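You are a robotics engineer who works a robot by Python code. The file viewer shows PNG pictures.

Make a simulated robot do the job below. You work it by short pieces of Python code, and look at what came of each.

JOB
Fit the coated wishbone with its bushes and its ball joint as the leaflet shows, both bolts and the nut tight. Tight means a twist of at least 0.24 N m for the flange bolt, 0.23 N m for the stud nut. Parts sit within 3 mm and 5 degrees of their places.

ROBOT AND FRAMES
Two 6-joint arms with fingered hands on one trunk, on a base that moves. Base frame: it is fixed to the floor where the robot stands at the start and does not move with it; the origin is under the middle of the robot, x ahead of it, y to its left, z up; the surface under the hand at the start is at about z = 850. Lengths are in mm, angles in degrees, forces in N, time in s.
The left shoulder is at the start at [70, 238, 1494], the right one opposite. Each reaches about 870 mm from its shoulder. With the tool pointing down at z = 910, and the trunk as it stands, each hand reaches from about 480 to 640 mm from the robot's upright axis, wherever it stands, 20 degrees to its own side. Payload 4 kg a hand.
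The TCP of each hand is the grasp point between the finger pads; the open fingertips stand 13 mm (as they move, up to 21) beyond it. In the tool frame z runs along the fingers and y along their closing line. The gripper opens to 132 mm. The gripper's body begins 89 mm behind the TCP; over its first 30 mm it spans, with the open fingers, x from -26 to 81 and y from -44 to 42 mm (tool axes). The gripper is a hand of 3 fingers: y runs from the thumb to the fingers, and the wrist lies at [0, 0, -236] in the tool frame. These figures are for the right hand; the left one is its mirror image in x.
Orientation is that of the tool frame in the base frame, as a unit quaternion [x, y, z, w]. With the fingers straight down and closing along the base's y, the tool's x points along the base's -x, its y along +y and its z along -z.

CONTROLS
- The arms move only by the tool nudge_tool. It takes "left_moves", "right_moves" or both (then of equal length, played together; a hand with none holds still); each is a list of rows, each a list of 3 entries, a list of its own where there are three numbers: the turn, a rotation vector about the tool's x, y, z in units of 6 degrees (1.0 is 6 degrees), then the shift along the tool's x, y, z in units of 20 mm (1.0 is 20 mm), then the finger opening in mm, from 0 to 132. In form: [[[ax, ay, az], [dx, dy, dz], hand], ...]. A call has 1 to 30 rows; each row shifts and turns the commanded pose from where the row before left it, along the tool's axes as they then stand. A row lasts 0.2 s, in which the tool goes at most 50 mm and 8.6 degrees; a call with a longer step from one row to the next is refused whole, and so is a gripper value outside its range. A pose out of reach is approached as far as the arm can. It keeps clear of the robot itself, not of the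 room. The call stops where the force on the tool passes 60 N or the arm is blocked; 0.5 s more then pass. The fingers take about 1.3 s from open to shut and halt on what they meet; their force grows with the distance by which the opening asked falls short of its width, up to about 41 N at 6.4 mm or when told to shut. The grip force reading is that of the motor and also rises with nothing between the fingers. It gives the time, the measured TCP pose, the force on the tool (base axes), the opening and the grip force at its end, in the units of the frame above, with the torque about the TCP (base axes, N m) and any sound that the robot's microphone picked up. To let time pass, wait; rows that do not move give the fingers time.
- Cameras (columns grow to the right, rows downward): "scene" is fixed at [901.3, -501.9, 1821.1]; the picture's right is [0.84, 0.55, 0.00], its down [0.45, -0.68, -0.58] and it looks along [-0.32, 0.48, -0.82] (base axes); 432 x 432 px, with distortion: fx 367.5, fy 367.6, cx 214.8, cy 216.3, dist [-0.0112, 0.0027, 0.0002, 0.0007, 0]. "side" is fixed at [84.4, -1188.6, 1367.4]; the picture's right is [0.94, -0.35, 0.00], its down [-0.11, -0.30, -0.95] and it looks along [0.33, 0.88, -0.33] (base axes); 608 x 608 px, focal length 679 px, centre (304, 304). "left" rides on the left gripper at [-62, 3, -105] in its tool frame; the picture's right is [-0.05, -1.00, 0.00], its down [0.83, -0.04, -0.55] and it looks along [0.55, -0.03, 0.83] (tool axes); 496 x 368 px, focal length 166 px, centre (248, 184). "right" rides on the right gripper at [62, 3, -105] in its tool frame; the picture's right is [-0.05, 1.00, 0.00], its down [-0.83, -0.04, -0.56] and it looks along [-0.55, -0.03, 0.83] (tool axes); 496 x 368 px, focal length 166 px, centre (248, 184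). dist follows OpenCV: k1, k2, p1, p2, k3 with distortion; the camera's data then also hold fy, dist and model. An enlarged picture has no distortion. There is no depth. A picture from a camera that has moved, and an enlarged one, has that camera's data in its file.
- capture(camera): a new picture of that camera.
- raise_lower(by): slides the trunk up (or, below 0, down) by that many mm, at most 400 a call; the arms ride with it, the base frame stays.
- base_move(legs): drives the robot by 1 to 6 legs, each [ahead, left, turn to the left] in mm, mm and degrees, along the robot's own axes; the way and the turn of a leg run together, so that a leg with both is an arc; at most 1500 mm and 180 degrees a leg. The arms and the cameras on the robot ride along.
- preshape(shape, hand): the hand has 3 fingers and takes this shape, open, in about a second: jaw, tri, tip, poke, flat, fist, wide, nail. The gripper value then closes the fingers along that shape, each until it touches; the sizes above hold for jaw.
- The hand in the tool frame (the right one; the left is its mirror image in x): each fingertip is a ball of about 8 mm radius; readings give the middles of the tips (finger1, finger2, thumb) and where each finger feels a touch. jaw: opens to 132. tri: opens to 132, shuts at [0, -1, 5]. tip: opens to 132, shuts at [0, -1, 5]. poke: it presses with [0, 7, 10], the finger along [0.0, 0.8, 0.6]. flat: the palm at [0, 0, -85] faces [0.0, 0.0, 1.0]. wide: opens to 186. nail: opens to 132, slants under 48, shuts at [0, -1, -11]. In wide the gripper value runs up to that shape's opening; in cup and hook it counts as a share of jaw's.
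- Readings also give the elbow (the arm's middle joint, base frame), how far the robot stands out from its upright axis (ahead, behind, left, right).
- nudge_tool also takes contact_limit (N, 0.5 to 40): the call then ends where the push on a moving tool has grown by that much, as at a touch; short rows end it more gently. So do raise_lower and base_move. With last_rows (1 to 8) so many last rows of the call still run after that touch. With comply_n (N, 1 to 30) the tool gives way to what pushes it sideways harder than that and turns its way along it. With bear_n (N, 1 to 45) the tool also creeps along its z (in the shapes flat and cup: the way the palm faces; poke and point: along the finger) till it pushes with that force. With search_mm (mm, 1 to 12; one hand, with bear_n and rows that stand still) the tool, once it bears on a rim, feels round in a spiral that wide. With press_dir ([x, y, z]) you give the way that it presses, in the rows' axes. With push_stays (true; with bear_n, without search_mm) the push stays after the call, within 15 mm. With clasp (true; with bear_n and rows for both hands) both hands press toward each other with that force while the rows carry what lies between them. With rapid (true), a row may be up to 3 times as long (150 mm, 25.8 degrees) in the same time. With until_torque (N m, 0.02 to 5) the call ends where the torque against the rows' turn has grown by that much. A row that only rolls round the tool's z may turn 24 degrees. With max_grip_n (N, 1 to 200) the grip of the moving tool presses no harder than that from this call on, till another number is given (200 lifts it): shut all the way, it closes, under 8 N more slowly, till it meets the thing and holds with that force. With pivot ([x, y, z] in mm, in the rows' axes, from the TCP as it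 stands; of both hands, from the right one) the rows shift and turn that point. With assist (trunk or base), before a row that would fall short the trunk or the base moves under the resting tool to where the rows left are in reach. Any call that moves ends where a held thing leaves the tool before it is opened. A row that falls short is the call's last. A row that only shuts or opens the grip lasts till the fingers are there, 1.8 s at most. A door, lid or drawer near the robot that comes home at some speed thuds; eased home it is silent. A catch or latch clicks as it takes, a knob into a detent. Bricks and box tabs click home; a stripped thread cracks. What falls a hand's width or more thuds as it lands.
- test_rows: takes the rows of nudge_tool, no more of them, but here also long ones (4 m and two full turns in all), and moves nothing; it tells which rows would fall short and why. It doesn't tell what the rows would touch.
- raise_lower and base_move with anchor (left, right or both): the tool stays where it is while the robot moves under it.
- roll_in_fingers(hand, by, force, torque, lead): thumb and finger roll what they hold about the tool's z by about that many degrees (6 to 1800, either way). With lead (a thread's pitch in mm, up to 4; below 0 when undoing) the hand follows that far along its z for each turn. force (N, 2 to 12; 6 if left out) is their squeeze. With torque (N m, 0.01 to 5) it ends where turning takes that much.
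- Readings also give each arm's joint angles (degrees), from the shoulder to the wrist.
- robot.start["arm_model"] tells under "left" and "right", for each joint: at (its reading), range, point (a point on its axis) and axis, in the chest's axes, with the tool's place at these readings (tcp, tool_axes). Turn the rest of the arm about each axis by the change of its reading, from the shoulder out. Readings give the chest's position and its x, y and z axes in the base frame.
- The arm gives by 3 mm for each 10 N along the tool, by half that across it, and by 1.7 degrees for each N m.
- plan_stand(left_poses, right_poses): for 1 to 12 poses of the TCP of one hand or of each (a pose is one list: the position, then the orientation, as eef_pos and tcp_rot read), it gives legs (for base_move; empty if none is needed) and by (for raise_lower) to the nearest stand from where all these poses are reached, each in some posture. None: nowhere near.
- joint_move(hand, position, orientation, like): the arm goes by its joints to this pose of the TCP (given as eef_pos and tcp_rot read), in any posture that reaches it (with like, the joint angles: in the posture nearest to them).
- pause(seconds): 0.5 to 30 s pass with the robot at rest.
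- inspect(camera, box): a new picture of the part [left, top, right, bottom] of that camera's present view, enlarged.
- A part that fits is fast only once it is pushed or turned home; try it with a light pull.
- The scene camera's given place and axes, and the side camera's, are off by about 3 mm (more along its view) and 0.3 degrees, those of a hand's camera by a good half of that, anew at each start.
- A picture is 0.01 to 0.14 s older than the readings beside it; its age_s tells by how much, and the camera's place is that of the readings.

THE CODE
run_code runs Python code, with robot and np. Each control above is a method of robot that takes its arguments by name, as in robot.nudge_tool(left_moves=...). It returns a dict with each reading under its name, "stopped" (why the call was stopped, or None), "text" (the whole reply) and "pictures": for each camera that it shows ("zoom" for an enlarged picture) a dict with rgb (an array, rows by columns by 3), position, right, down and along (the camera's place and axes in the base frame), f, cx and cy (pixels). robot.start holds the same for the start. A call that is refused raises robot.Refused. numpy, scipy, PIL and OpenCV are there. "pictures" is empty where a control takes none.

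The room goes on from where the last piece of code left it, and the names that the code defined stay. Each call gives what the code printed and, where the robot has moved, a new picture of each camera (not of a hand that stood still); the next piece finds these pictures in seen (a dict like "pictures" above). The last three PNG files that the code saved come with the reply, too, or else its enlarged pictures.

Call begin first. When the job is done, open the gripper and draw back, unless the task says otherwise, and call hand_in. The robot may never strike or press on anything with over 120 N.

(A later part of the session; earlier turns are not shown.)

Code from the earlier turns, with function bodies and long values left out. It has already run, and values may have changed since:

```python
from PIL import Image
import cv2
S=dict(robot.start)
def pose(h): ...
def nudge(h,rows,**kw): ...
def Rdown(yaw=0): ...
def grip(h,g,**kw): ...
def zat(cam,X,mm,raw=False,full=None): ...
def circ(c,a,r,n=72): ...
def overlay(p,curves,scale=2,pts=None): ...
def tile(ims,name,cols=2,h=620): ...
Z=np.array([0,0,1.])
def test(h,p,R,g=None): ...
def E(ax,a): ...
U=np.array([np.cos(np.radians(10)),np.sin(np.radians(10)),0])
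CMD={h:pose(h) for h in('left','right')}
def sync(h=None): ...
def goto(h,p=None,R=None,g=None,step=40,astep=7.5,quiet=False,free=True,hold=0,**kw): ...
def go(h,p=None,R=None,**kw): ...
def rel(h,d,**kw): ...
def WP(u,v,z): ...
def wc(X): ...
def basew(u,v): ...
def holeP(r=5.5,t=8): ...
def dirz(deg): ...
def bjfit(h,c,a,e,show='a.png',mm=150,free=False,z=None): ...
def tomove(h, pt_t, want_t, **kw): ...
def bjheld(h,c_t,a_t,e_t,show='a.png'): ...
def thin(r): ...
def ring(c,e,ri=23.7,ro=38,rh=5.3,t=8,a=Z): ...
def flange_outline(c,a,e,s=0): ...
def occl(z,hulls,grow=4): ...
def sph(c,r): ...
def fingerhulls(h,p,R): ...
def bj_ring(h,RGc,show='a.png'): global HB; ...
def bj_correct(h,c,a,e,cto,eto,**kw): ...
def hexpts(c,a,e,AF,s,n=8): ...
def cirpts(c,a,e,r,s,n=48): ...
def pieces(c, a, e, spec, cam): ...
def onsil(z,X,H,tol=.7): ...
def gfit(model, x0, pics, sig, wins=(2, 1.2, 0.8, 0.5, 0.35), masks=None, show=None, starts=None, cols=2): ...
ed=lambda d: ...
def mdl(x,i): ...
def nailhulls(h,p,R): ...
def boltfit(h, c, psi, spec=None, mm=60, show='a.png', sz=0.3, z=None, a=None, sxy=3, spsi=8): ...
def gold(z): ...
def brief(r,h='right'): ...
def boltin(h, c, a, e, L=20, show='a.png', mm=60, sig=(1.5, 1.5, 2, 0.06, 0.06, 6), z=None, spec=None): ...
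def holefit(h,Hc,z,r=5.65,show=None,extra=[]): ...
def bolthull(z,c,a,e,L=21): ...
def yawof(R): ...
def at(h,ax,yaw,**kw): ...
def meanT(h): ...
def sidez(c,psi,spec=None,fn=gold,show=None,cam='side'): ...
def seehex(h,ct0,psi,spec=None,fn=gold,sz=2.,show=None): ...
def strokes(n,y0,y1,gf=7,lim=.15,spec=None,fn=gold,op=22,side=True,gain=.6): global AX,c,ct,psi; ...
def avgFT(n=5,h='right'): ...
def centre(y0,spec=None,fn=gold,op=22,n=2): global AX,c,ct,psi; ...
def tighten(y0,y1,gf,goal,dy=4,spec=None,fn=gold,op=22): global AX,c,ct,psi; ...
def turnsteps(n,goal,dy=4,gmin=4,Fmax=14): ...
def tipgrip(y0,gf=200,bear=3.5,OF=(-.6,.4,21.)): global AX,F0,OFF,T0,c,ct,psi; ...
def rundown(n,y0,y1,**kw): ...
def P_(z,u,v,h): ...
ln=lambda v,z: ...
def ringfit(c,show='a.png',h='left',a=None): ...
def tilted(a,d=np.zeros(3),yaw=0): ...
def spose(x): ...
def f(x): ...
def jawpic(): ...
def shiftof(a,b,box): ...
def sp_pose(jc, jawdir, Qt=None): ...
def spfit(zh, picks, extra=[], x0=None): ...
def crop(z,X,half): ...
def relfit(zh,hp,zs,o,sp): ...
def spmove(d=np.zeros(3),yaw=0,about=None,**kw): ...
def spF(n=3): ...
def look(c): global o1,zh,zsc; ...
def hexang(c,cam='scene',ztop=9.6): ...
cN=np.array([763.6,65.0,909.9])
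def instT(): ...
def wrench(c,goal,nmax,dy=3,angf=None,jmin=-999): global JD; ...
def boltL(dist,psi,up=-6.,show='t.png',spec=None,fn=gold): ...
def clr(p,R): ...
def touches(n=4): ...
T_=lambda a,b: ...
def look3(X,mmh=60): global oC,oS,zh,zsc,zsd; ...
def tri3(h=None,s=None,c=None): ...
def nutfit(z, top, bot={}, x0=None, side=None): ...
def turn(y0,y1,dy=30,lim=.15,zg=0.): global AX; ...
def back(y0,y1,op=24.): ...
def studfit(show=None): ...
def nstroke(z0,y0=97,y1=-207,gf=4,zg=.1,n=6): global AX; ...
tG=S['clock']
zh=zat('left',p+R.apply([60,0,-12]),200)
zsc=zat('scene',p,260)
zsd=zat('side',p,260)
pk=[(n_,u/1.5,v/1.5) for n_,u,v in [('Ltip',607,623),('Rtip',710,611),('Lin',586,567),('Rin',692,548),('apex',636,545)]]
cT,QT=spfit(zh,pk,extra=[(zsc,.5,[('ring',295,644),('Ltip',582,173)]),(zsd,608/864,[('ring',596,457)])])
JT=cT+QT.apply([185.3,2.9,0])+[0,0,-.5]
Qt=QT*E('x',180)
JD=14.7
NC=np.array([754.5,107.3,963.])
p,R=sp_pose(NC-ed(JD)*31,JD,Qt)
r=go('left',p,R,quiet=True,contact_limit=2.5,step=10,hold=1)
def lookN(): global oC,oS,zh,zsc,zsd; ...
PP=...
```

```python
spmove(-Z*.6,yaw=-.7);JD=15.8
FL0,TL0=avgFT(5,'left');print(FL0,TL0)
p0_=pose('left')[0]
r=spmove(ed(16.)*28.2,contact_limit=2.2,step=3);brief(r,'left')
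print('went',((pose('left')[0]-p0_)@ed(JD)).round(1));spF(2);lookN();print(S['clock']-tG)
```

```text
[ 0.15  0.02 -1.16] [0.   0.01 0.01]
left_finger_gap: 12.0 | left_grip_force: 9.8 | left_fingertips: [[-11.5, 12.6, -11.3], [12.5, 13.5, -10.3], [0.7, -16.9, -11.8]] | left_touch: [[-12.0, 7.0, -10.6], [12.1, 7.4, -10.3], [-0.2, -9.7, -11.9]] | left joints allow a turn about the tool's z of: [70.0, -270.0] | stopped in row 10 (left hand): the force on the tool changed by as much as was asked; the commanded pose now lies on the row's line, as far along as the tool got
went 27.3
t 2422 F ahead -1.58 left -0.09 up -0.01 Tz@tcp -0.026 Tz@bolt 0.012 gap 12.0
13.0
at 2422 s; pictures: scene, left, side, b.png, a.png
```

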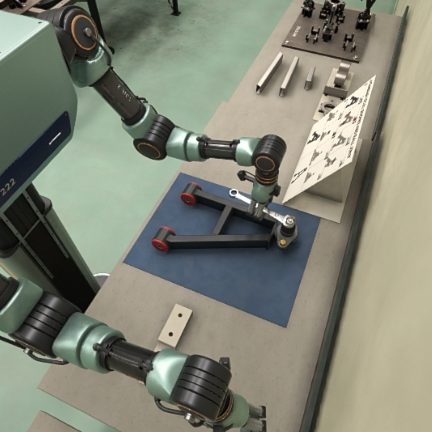

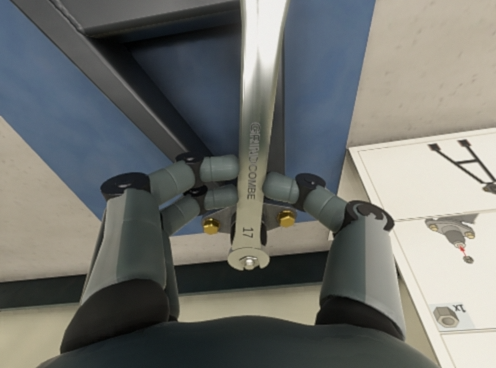

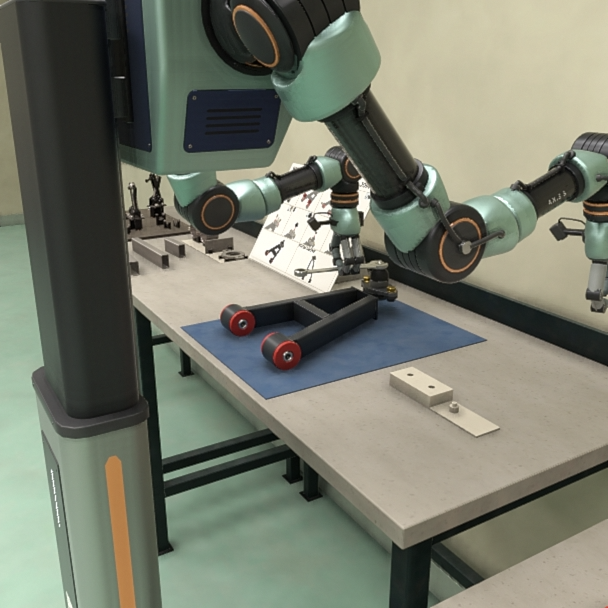

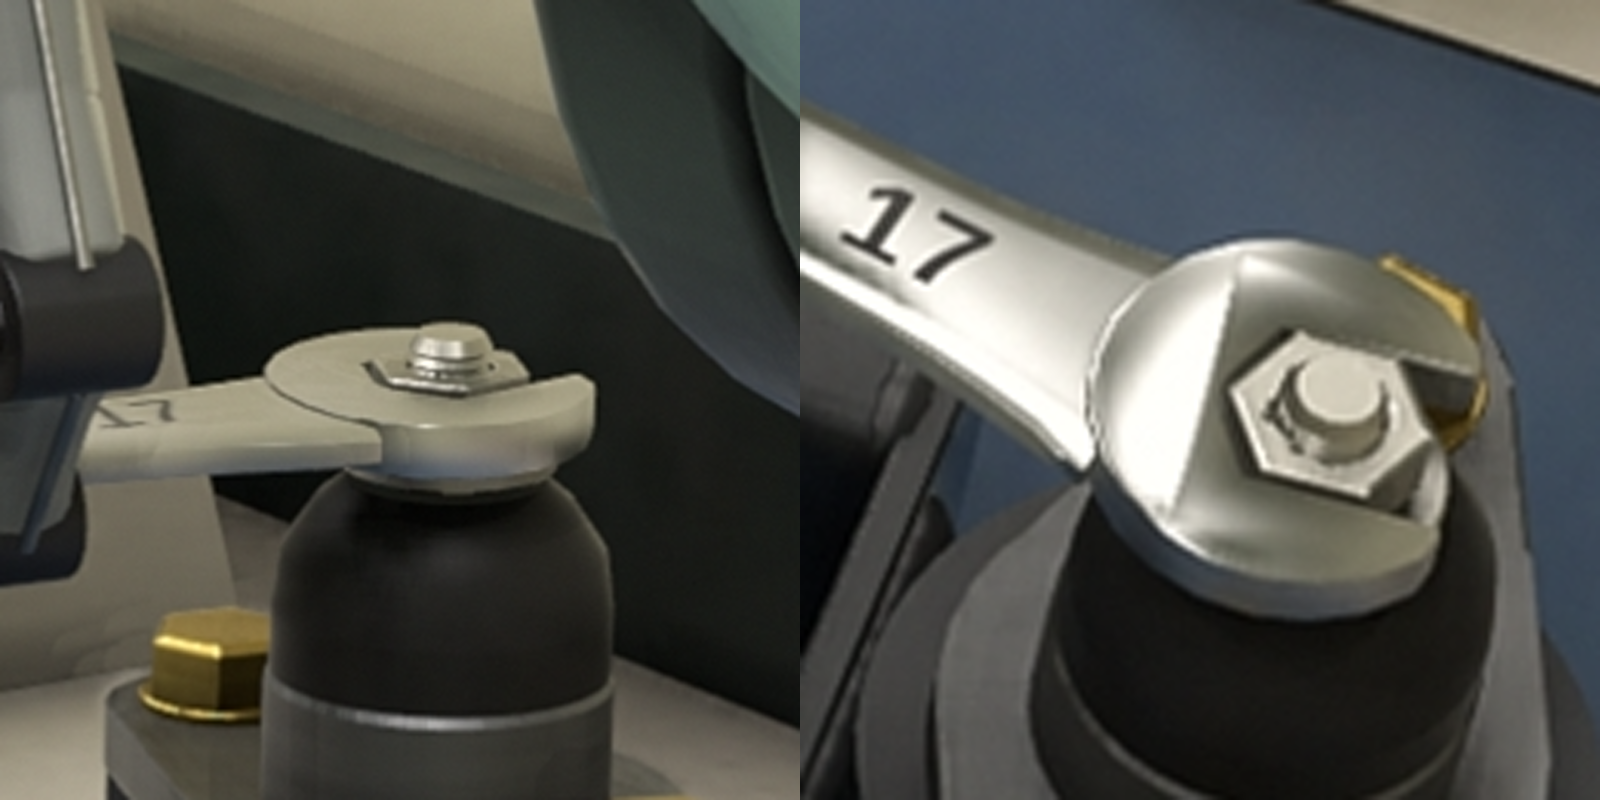

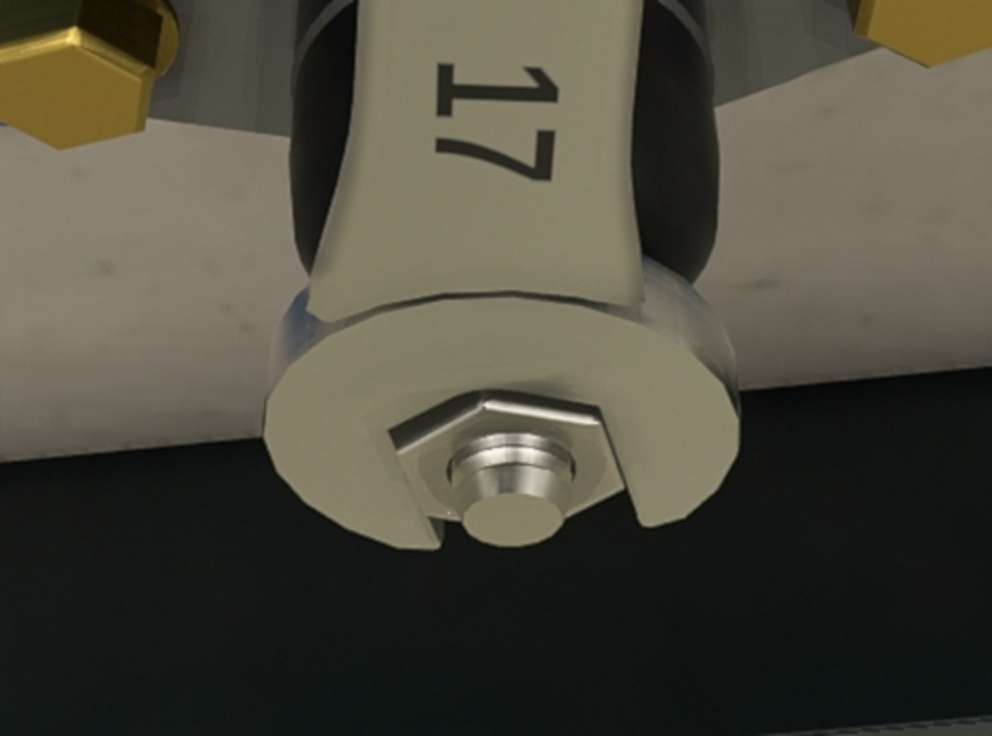

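```python
spmove(-ed(JD)*.3)
out=wrench(cN,.315,8,dy=4,jmin=-46);print(S['left_touch'],S['clock']-tG);lookN()
```

```text
t 2426 F ahead -0.11 left -0.95 up -0.53 Tz@tcp 0.027 Tz@bolt 0.108 gap 11.9 | first 0.07 mouth 11.8 flat 20.7 [763.2  64.4] 
t 2429 F ahead 0.75 left -1.03 up -0.26 Tz@tcp -0.006 Tz@bolt 0.065 gap 12.0 | first 0.07 mouth 7.8 flat 21.0 [763.1  64.6] 
t 2431 F ahead -0.91 left -0.65 up -0.40 Tz@tcp -0.003 Tz@bolt 0.069 gap 12.1 | first 0.04 mouth 3.8 flat 21.0 [763.   64.5] 
t 2434 F ahead -0.84 left -0.85 up -0.42 Tz@tcp -0.006 Tz@bolt 0.081 gap 12.1 | first 0.09 mouth -0.2 flat 22.9 [763.   64.6] 
t 2437 F ahead 0.28 left -1.36 up -0.05 Tz@tcp -0.013 Tz@bolt 0.095 gap 12.1 | first 0.15 mouth -4.2 flat 22.5 [763.   64.6] 
t 2440 F ahead -0.57 left -1.24 up -0.00 Tz@tcp -0.003 Tz@bolt 0.111 gap 12.1 | first 0.14 mouth -8.2 flat 22.5 [763.2  64.7] 
t 2442 F ahead 0.66 left -2.04 up -0.15 Tz@tcp 0.017 Tz@bolt 0.174 gap 12.1 | first 0.16 mouth -12.2 flat 22.9 [763.3  64.6] 
t 2445 F ahead -0.10 left -1.66 up -0.21 Tz@tcp 0.011 Tz@bolt 0.151 gap 12.1 | first 0.12 mouth -16.2 flat 21.3 [763.4  64.3] 
[[-12.4, 8.2, -10.2], [11.5, 6.8, -10.2], [-0.2, -11.0, -12.9]] 35.69999999999982
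at 2445 s; pictures: scene, left, side, b.png, a.png
```

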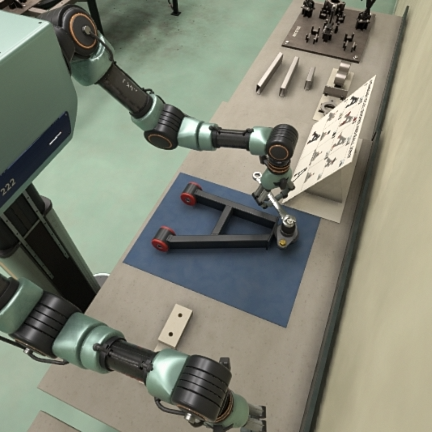

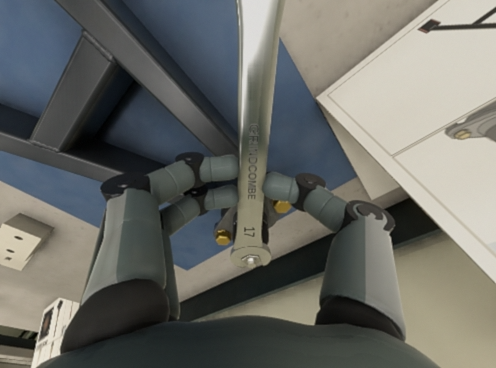

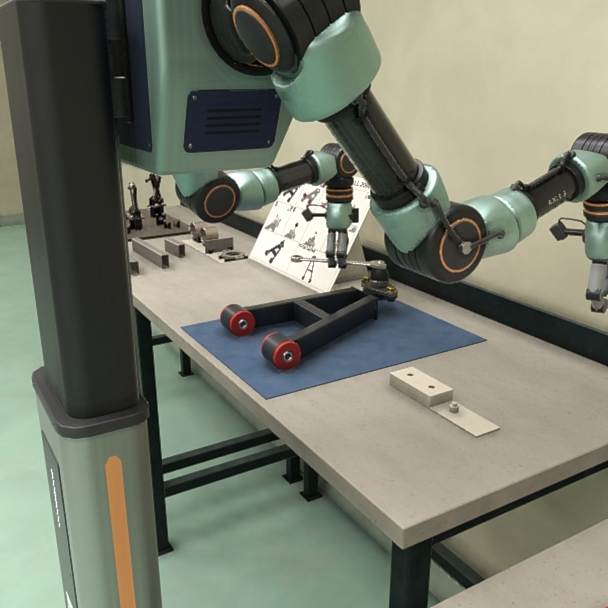

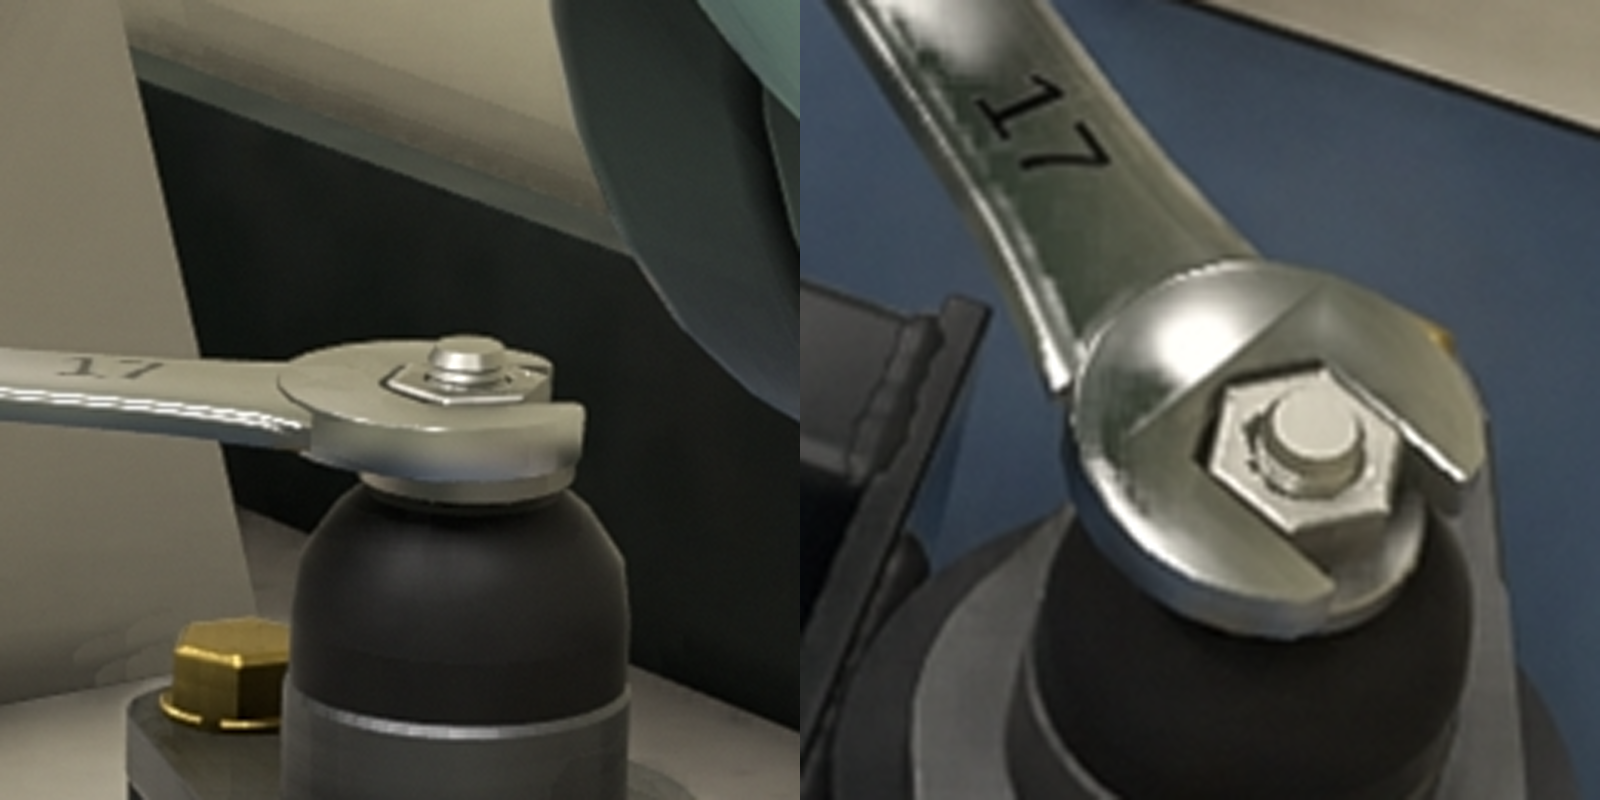

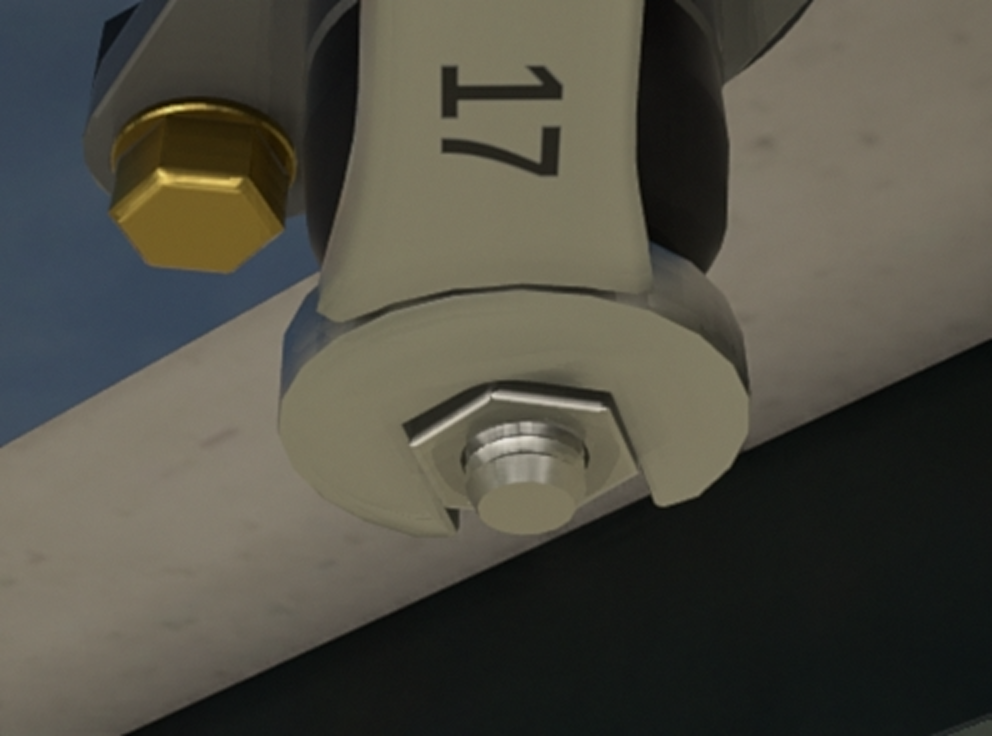

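```python
print(S['text'].split('left joints allow')[1][:60])
out=wrench(cN,.315,4,dy=7,jmin=-46);print(S['left_touch'],S['clock']-tG);lookN()
```

```text
Traceback (most recent call last):
  File "code271", line 1, in <module>
    print(S['text'].split('left joints allow')[1][:60])
          ~~~~~~~~~~~~~~~~~~~~~~~~~~~~~~~~~~~~^^^
IndexError: list index out of range
at 2445 s; pictures: none, as the robot has not moved
```

```python
out=wrench(cN,.315,4,dy=7,jmin=-46);print(S['left_touch'],S['clock']-tG);lookN()
```

```text
t 2448 F ahead -1.41 left -1.67 up 0.05 Tz@tcp -0.003 Tz@bolt 0.163 gap 11.9 | first 0.29 mouth -23.2 flat 21.2 [763.4  64.2] 
t 2452 F ahead -2.00 left -1.87 up -0.21 Tz@tcp 0.037 Tz@bolt 0.231 gap 11.9 | first 0.26 mouth -30.2 flat 59.1 [763.5  64.2] 
t 2456 F ahead -2.71 left -2.29 up -0.19 Tz@tcp 0.027 Tz@bolt 0.271 gap 12.0 | first 0.23 mouth -37.2 flat 20.3 [763.4  64.2] 
t 2459 F ahead -2.20 left -3.25 up 0.45 Tz@tcp 0.021 Tz@bolt 0.334 gap 12.0 | first 0.39 mouth -44.2 flat 22.2 [763.2  64.4] 
[[-12.4, 8.4, -10.4], [10.7, 6.9, -11.5], [0.0, -9.4, -11.8]] 49.69999999999982
at 2459 s; pictures: scene, left, side, b.png, a.png
```

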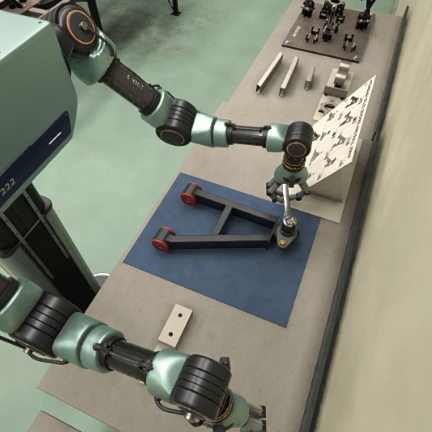

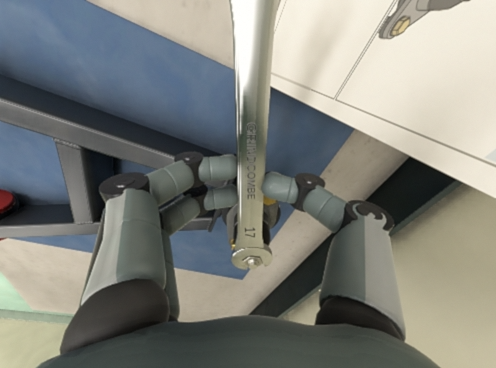

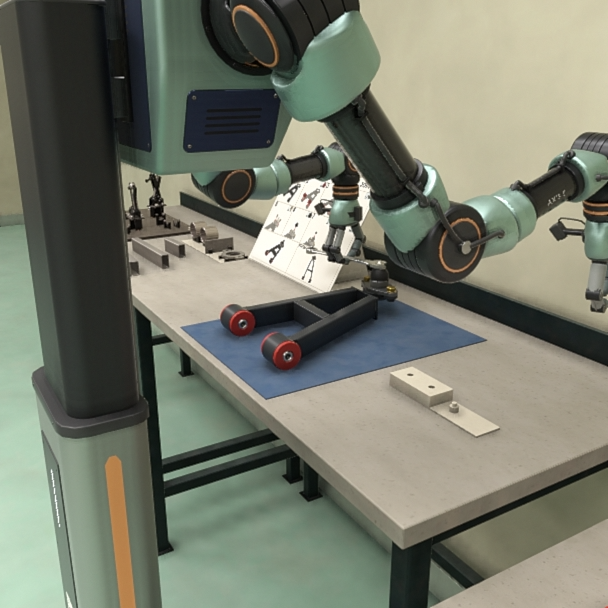

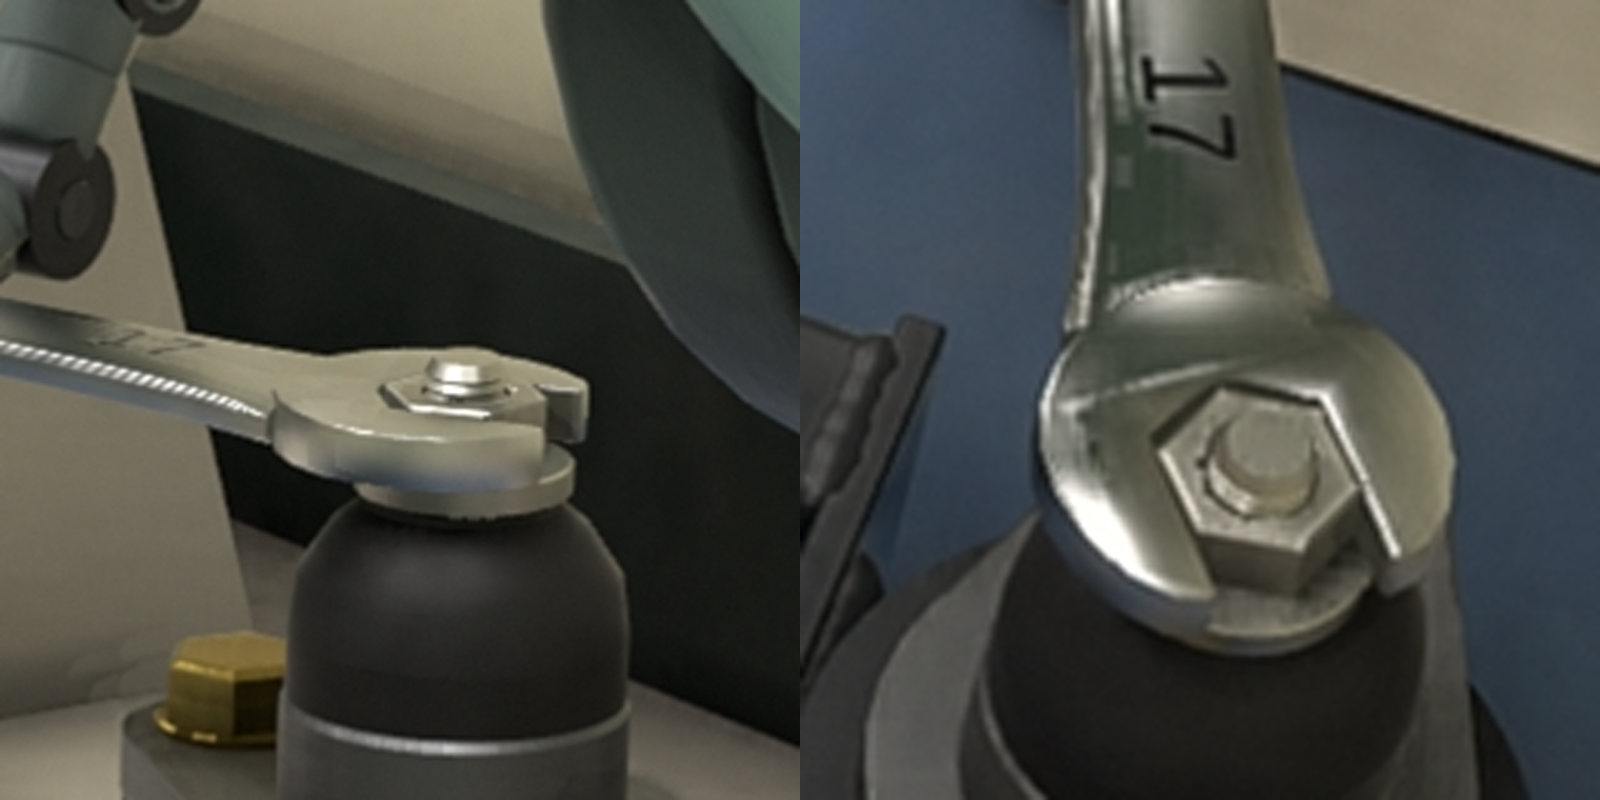

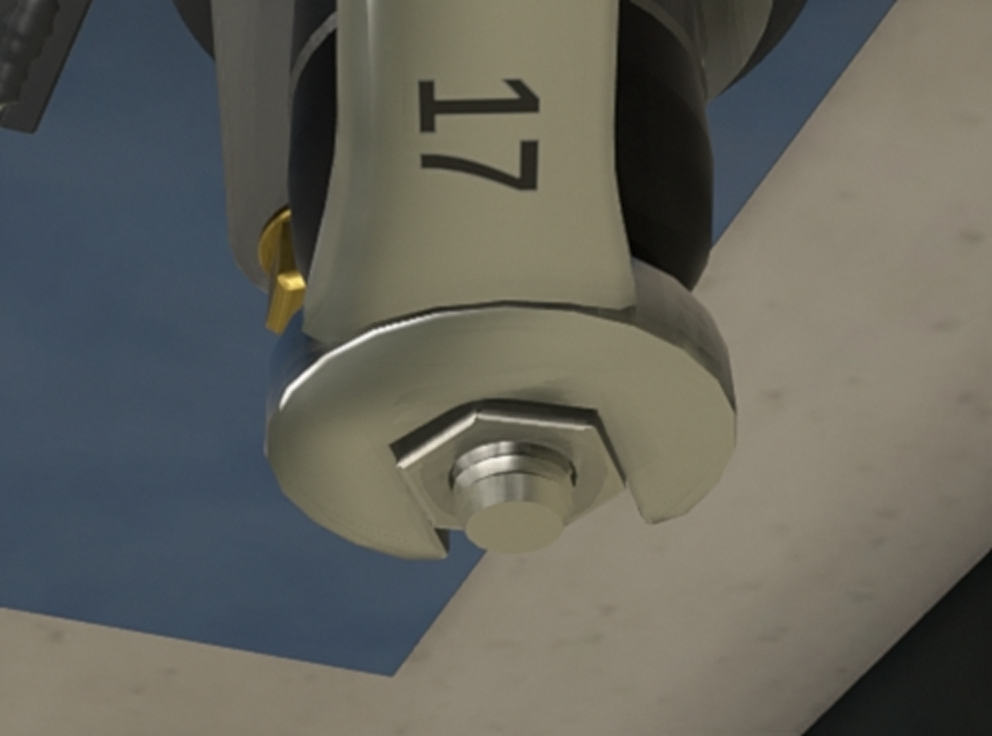

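```python
spF(4)
spmove(yaw=5.5);JD+=5.5
r=spmove(-ed(JD)*31,contact_limit=4,step=5);print(r['stopped'])
spF(5);print(S['left_touch'],S['clock']-tG);lookN()
```

```text
t 2461 F ahead -2.34 left -3.12 up 0.13 Tz@tcp 0.032 Tz@bolt 0.336 gap 12.0
None
t 2467 F ahead -0.05 left -0.14 up -0.36 Tz@tcp -0.014 Tz@bolt -0.001 gap 11.7
[[-12.6, 8.2, -11.4], [11.0, 6.8, -9.2], [-0.4, -10.9, -11.8]] 57.29999999999973
at 2467 s; pictures: scene, left, side, b.png, a.png
```

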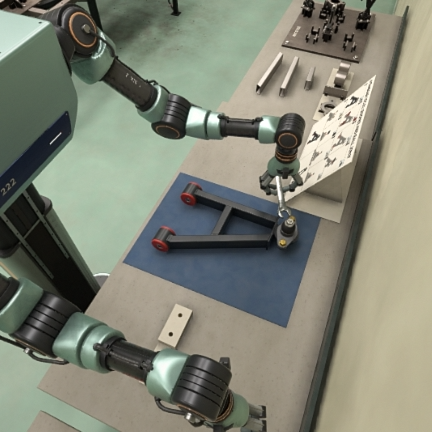

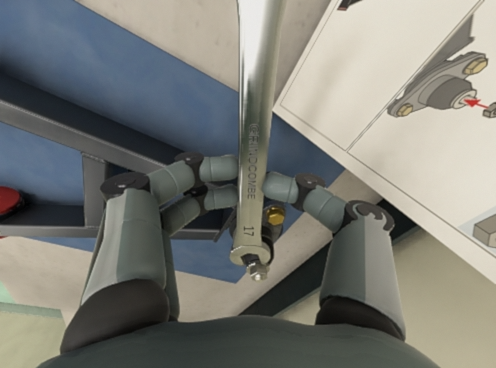

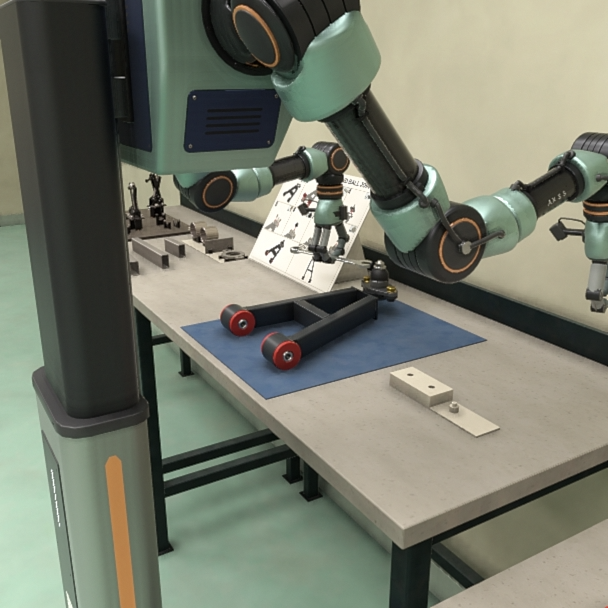

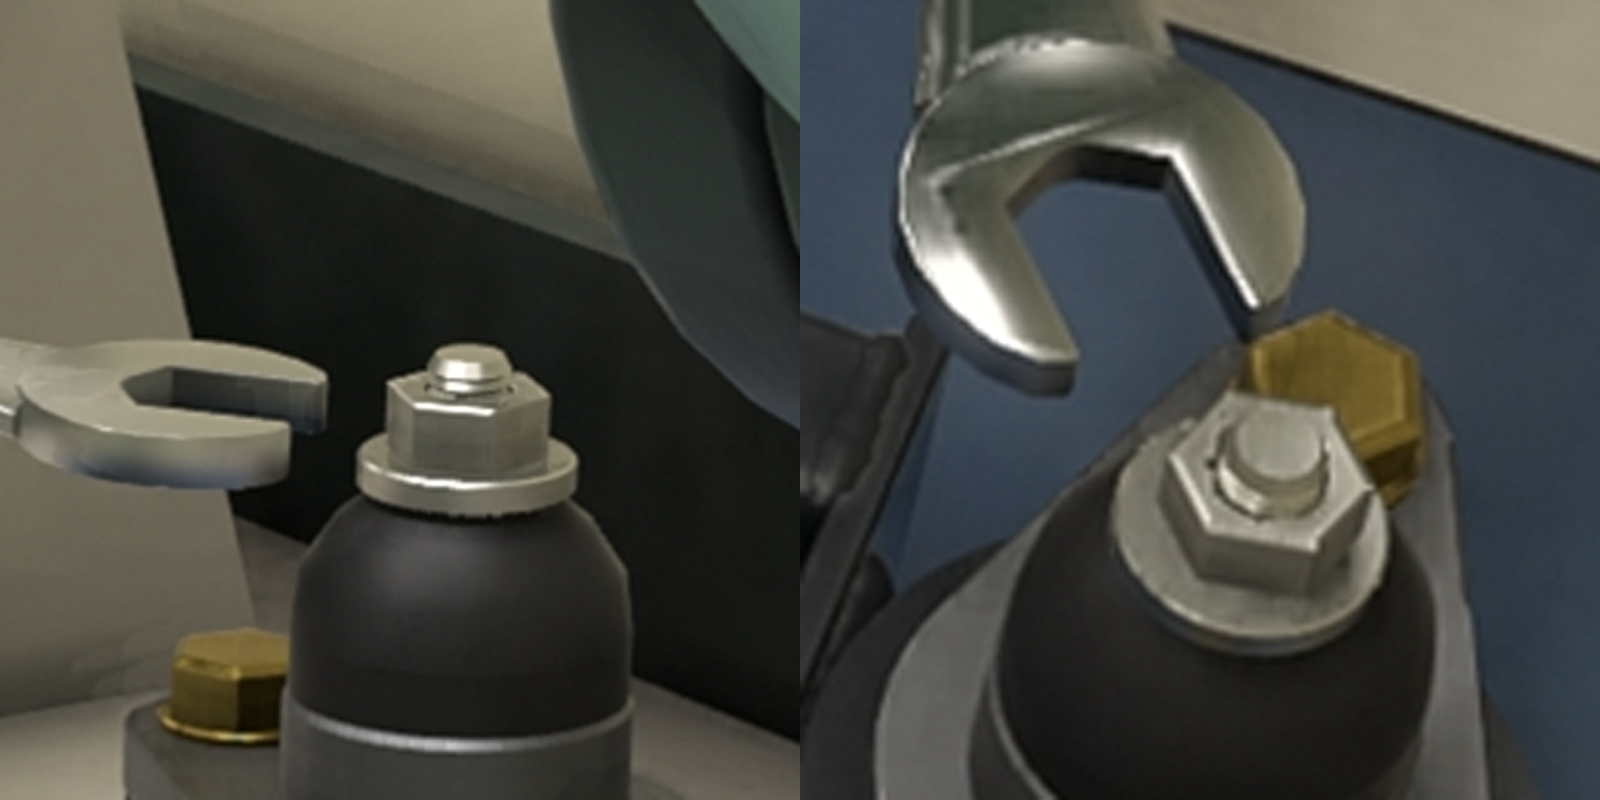

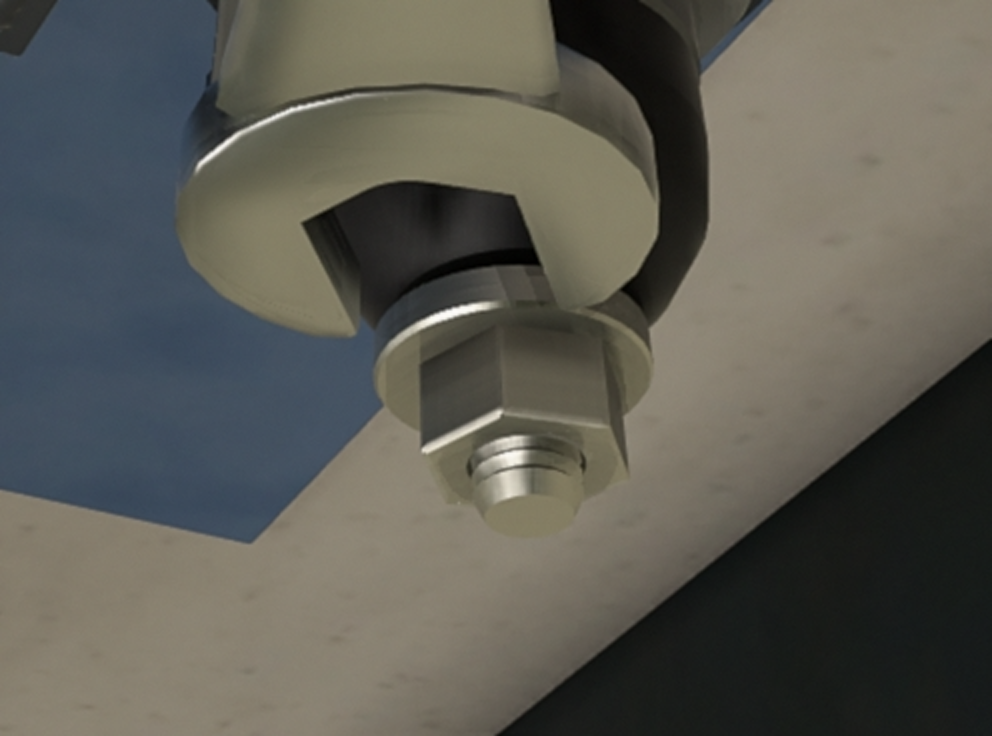

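```python
p,R=CMD['left'];go('left',p-ed(JD)*15-U*40+Z*8,R,quiet=True)
Rh=Rdown(95.2-180)*Qt.inv()
go('left',WP(170,115,0)*[1,1,0]+Z*960,Rdown(-160),quiet=True)
go('left',WP(165,90,0)*[1,1,0]+Z*960,Rh,quiet=True)
basew(-330,90)
ph=np.array([526.3,312.4,856.])-Rh.apply(cT);print(ph,S['left_touch'])
go('left',ph+Z*60,Rh,quiet=True)
r=go('left',ph+Z*14,Rh,contact_limit=2,step=12);brief(r,'left')
p,R=pose('left');tile([zat('scene',p,320)['rgb'],zat('side',p,280)['rgb']],'t.png')
```

```text
base [90.0, 16.3, 10.0] None [94.5, 16.2, 1425.3]
[519.65 412.45 844.16] [[-12.2, 7.8, -11.4], [10.6, 6.5, -10.6], [0.0, -11.0, -11.8]]
left t 2478.8 p [518.4 413.4 860. ] z [-0.02  0.02 -1.  ] y [ 1.    0.08 -0.02] F [0.7, -0.2, -1.7] T [0.0, 0.01, -0.02] gap 11.6 gf 9.7 stop None
   err [-1.25  0.95  1.84] 0.28
left_finger_gap: 11.6 | left_grip_force: 9.7 | left_fingertips: [[-11.7, 12.5, -11.4], [12.0, 12.9, -9.7], [0.7, -16.9, -11.8]] | left_touch: [[-12.4, 7.8, -11.1], [11.7, 7.2, -10.3], [0.4, -10.3, -11.9]] | left joints allow a turn about the tool's z of: [160.0, -180.0]
at 2479 s; pictures: scene, right, left, side, t.png
```

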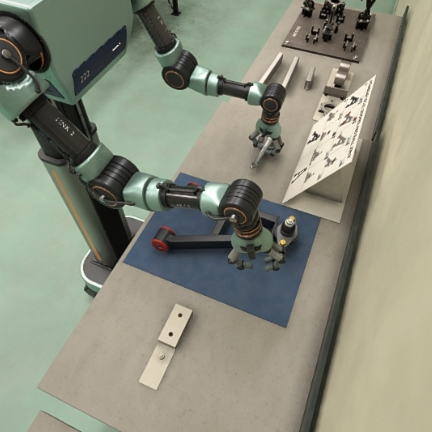

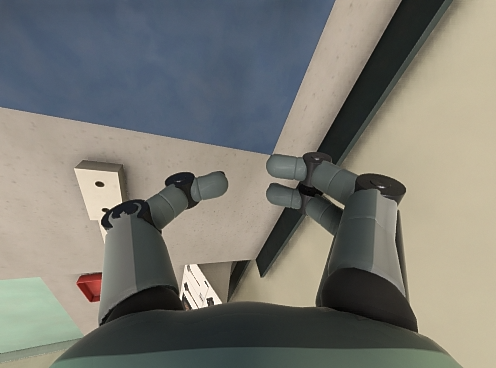

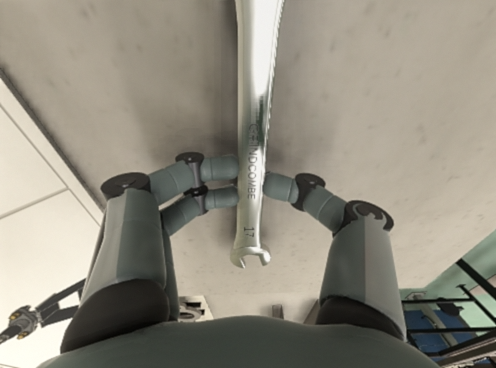

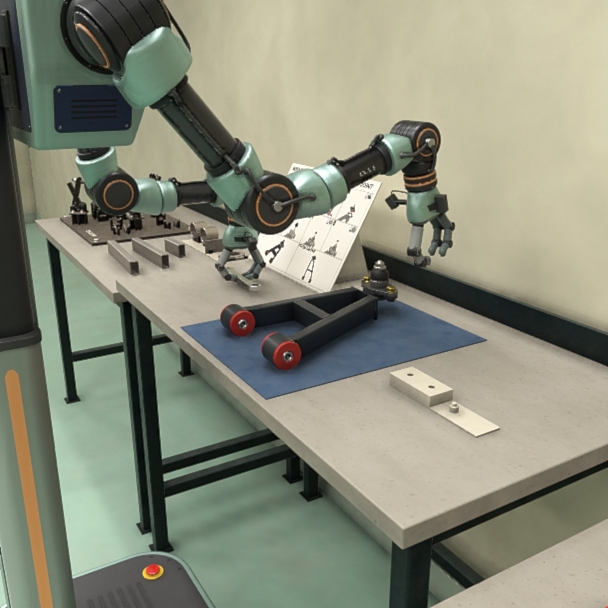

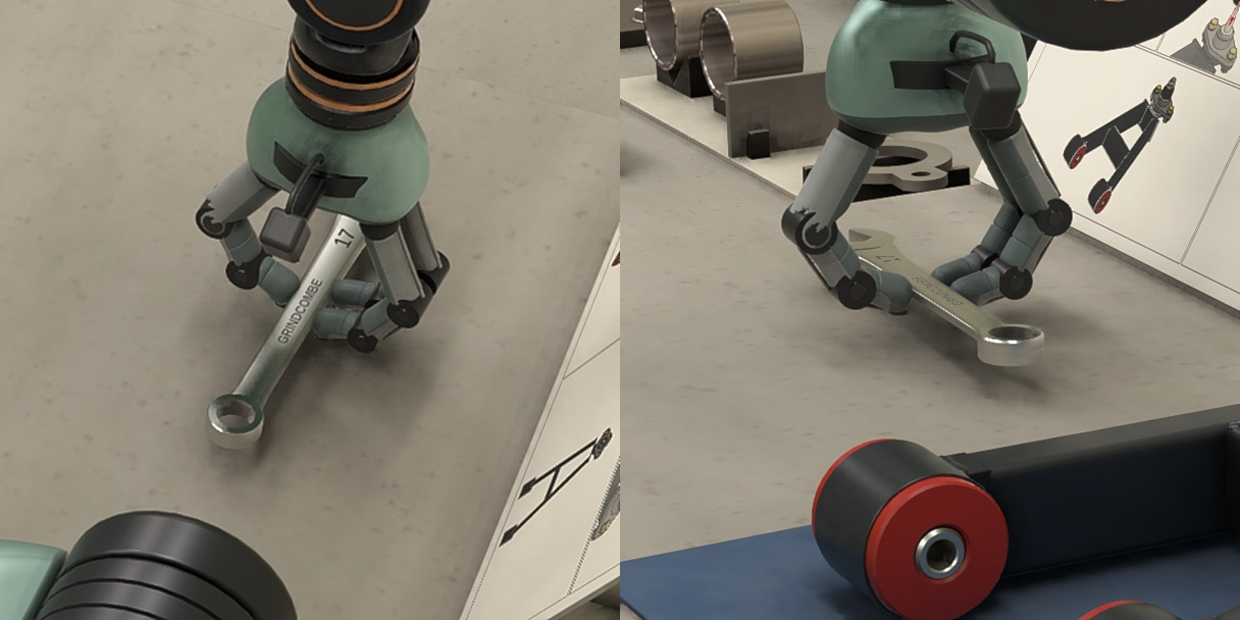

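```python
go('left',np.r_[CMD['left'][0][:2],851.],Rdown(-85.3),contact_limit=2,step=4,quiet=True)
for i in range(8):
    goto('left',CMD['left'][0]-Z*1,quiet=True,free=False)
    F,T=avgFT(1,'left');print(pose('left')[0],F.round(2),S['left_finger_gap'])
    if F[2]>-.3: break
for g_ in (15.,18.,21.,24.,28.,32.):
    r=nudge('left',[[[0,0,0],[0,0,0],g_]]*2);print(g_,S['left_finger_gap'],r.get('heard'))
sync('left');r=rel('left',[0,0,70],contact_limit=2.5,step=10,quiet=True);print(r['stopped'],r.get('heard'))
p,R=pose('left');X=np.array([517,412,855.]);za=zat('scene',X,320);zb=zat('side',X,280)
mk=[np.array([526.3,312.4,861.3])+circ([0,0,0],Z,14,24),np.array([526.3,312.4,858])+np.outer(np.arange(20,200,10),ed(95.2))]
tile([overlay(za,mk),overlay(zb,mk)],'t.png',h=800)
```

```text
[520.4 412.1 850.1] [-0.09 -0.07 -1.27] 11.7
[518.3 411.5 850.8] [-0.27 -0.13 -1.04] 11.7
[518.8 412.3 848.5] [ 0.2  -0.02 -1.16] 11.7
[519.1 412.1 848.8] [-0.23  0.15 -0.52] 11.6
[519.9 412.2 848.4] [0.1  0.05 0.96] 11.9
15.0 13.8 None
18.0 18.6 None
21.0 19.0 None
24.0 25.5 None
28.0 27.3 None
32.0 32.4 None
None None
at 2493 s; pictures: scene, left, side, t.png
```

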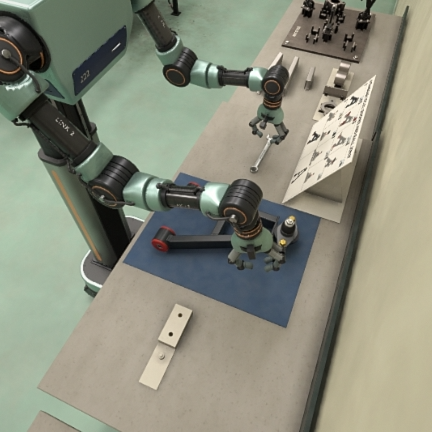

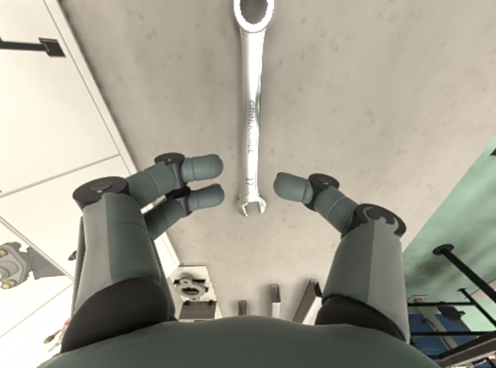

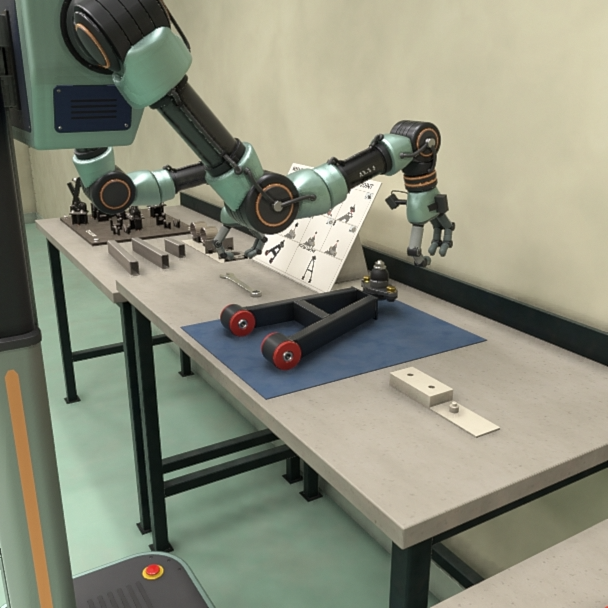

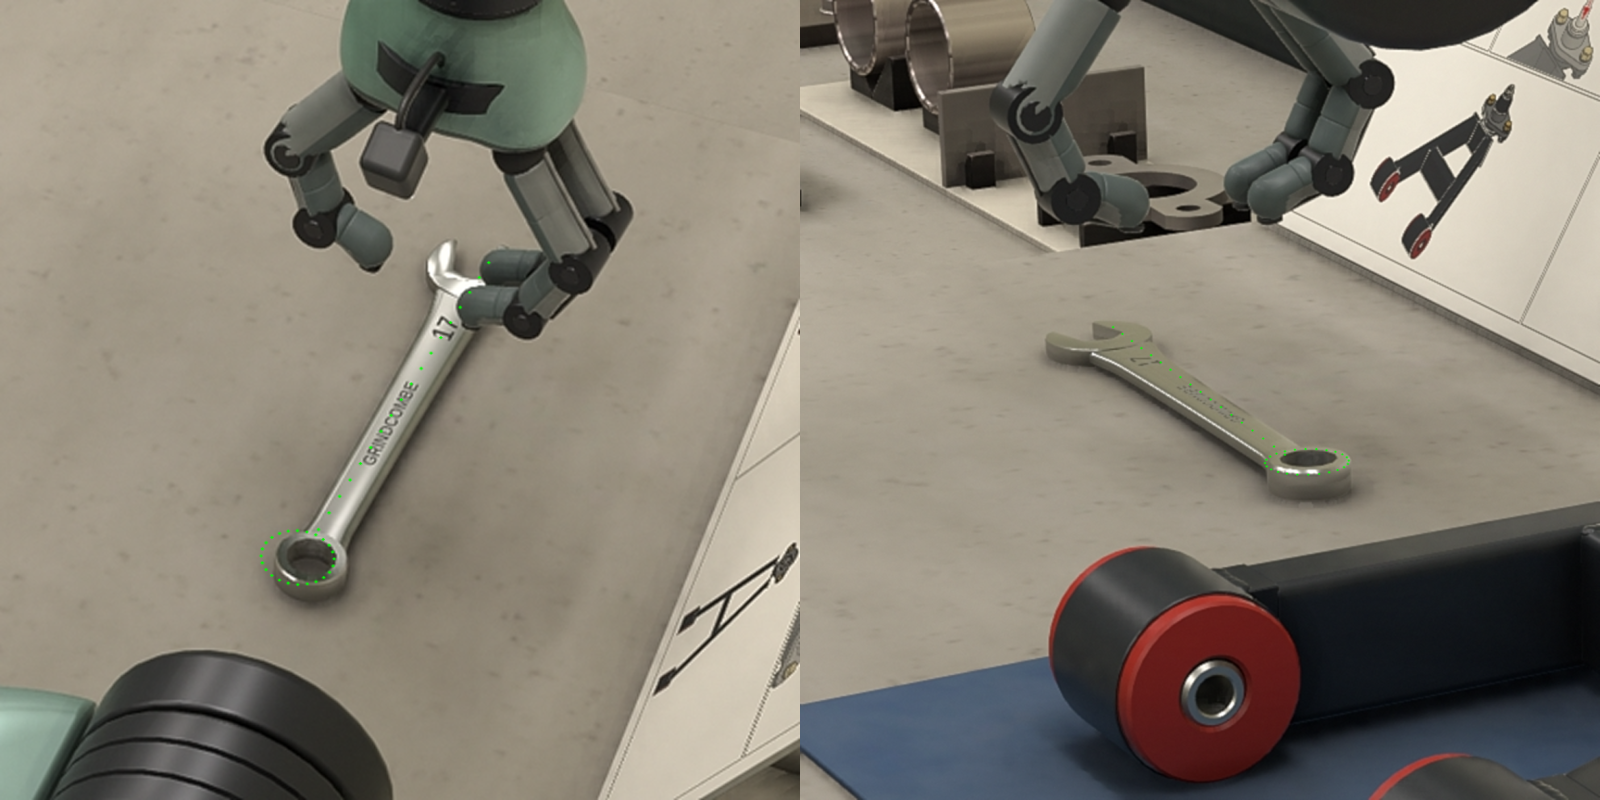

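```python
go('left',np.r_[CMD['left'][0][:2],990],Rdown(-20),quiet=True)
go('left',CMD['left'][0],Rdown(80),quiet=True) if test('left',CMD['left'][0],Rdown(80))[0] else print(test('left',CMD['left'][0],Rdown(80)))
basew(-500,-110)
print(wc(pose('left')[0]),wc(pose('right')[0]),yawof(pose('left')[1]))
cL=np.array([418,82.5,882.]);cR=np.array([451.2,-105.5,882.3])
tile([zat('left',cL,110)['rgb'],zat('scene',cL,100)['rgb'],zat('side',cL,100)['rgb'],zat('right',cR,110)['rgb'],zat('scene',cR,100)['rgb'],zat('side',cR,100)['rgb']],'t.png',cols=3,h=560)
```

```text
base [-44.0, -212.6, 9.9] None [-34.5, -211.1, 1424.6]
[ -9.41 200.58 106.8 ] [ 141.61 -344.63  139.  ] 79.6992708979181
at 2501 s; pictures: scene, right, left, side, t.png
```

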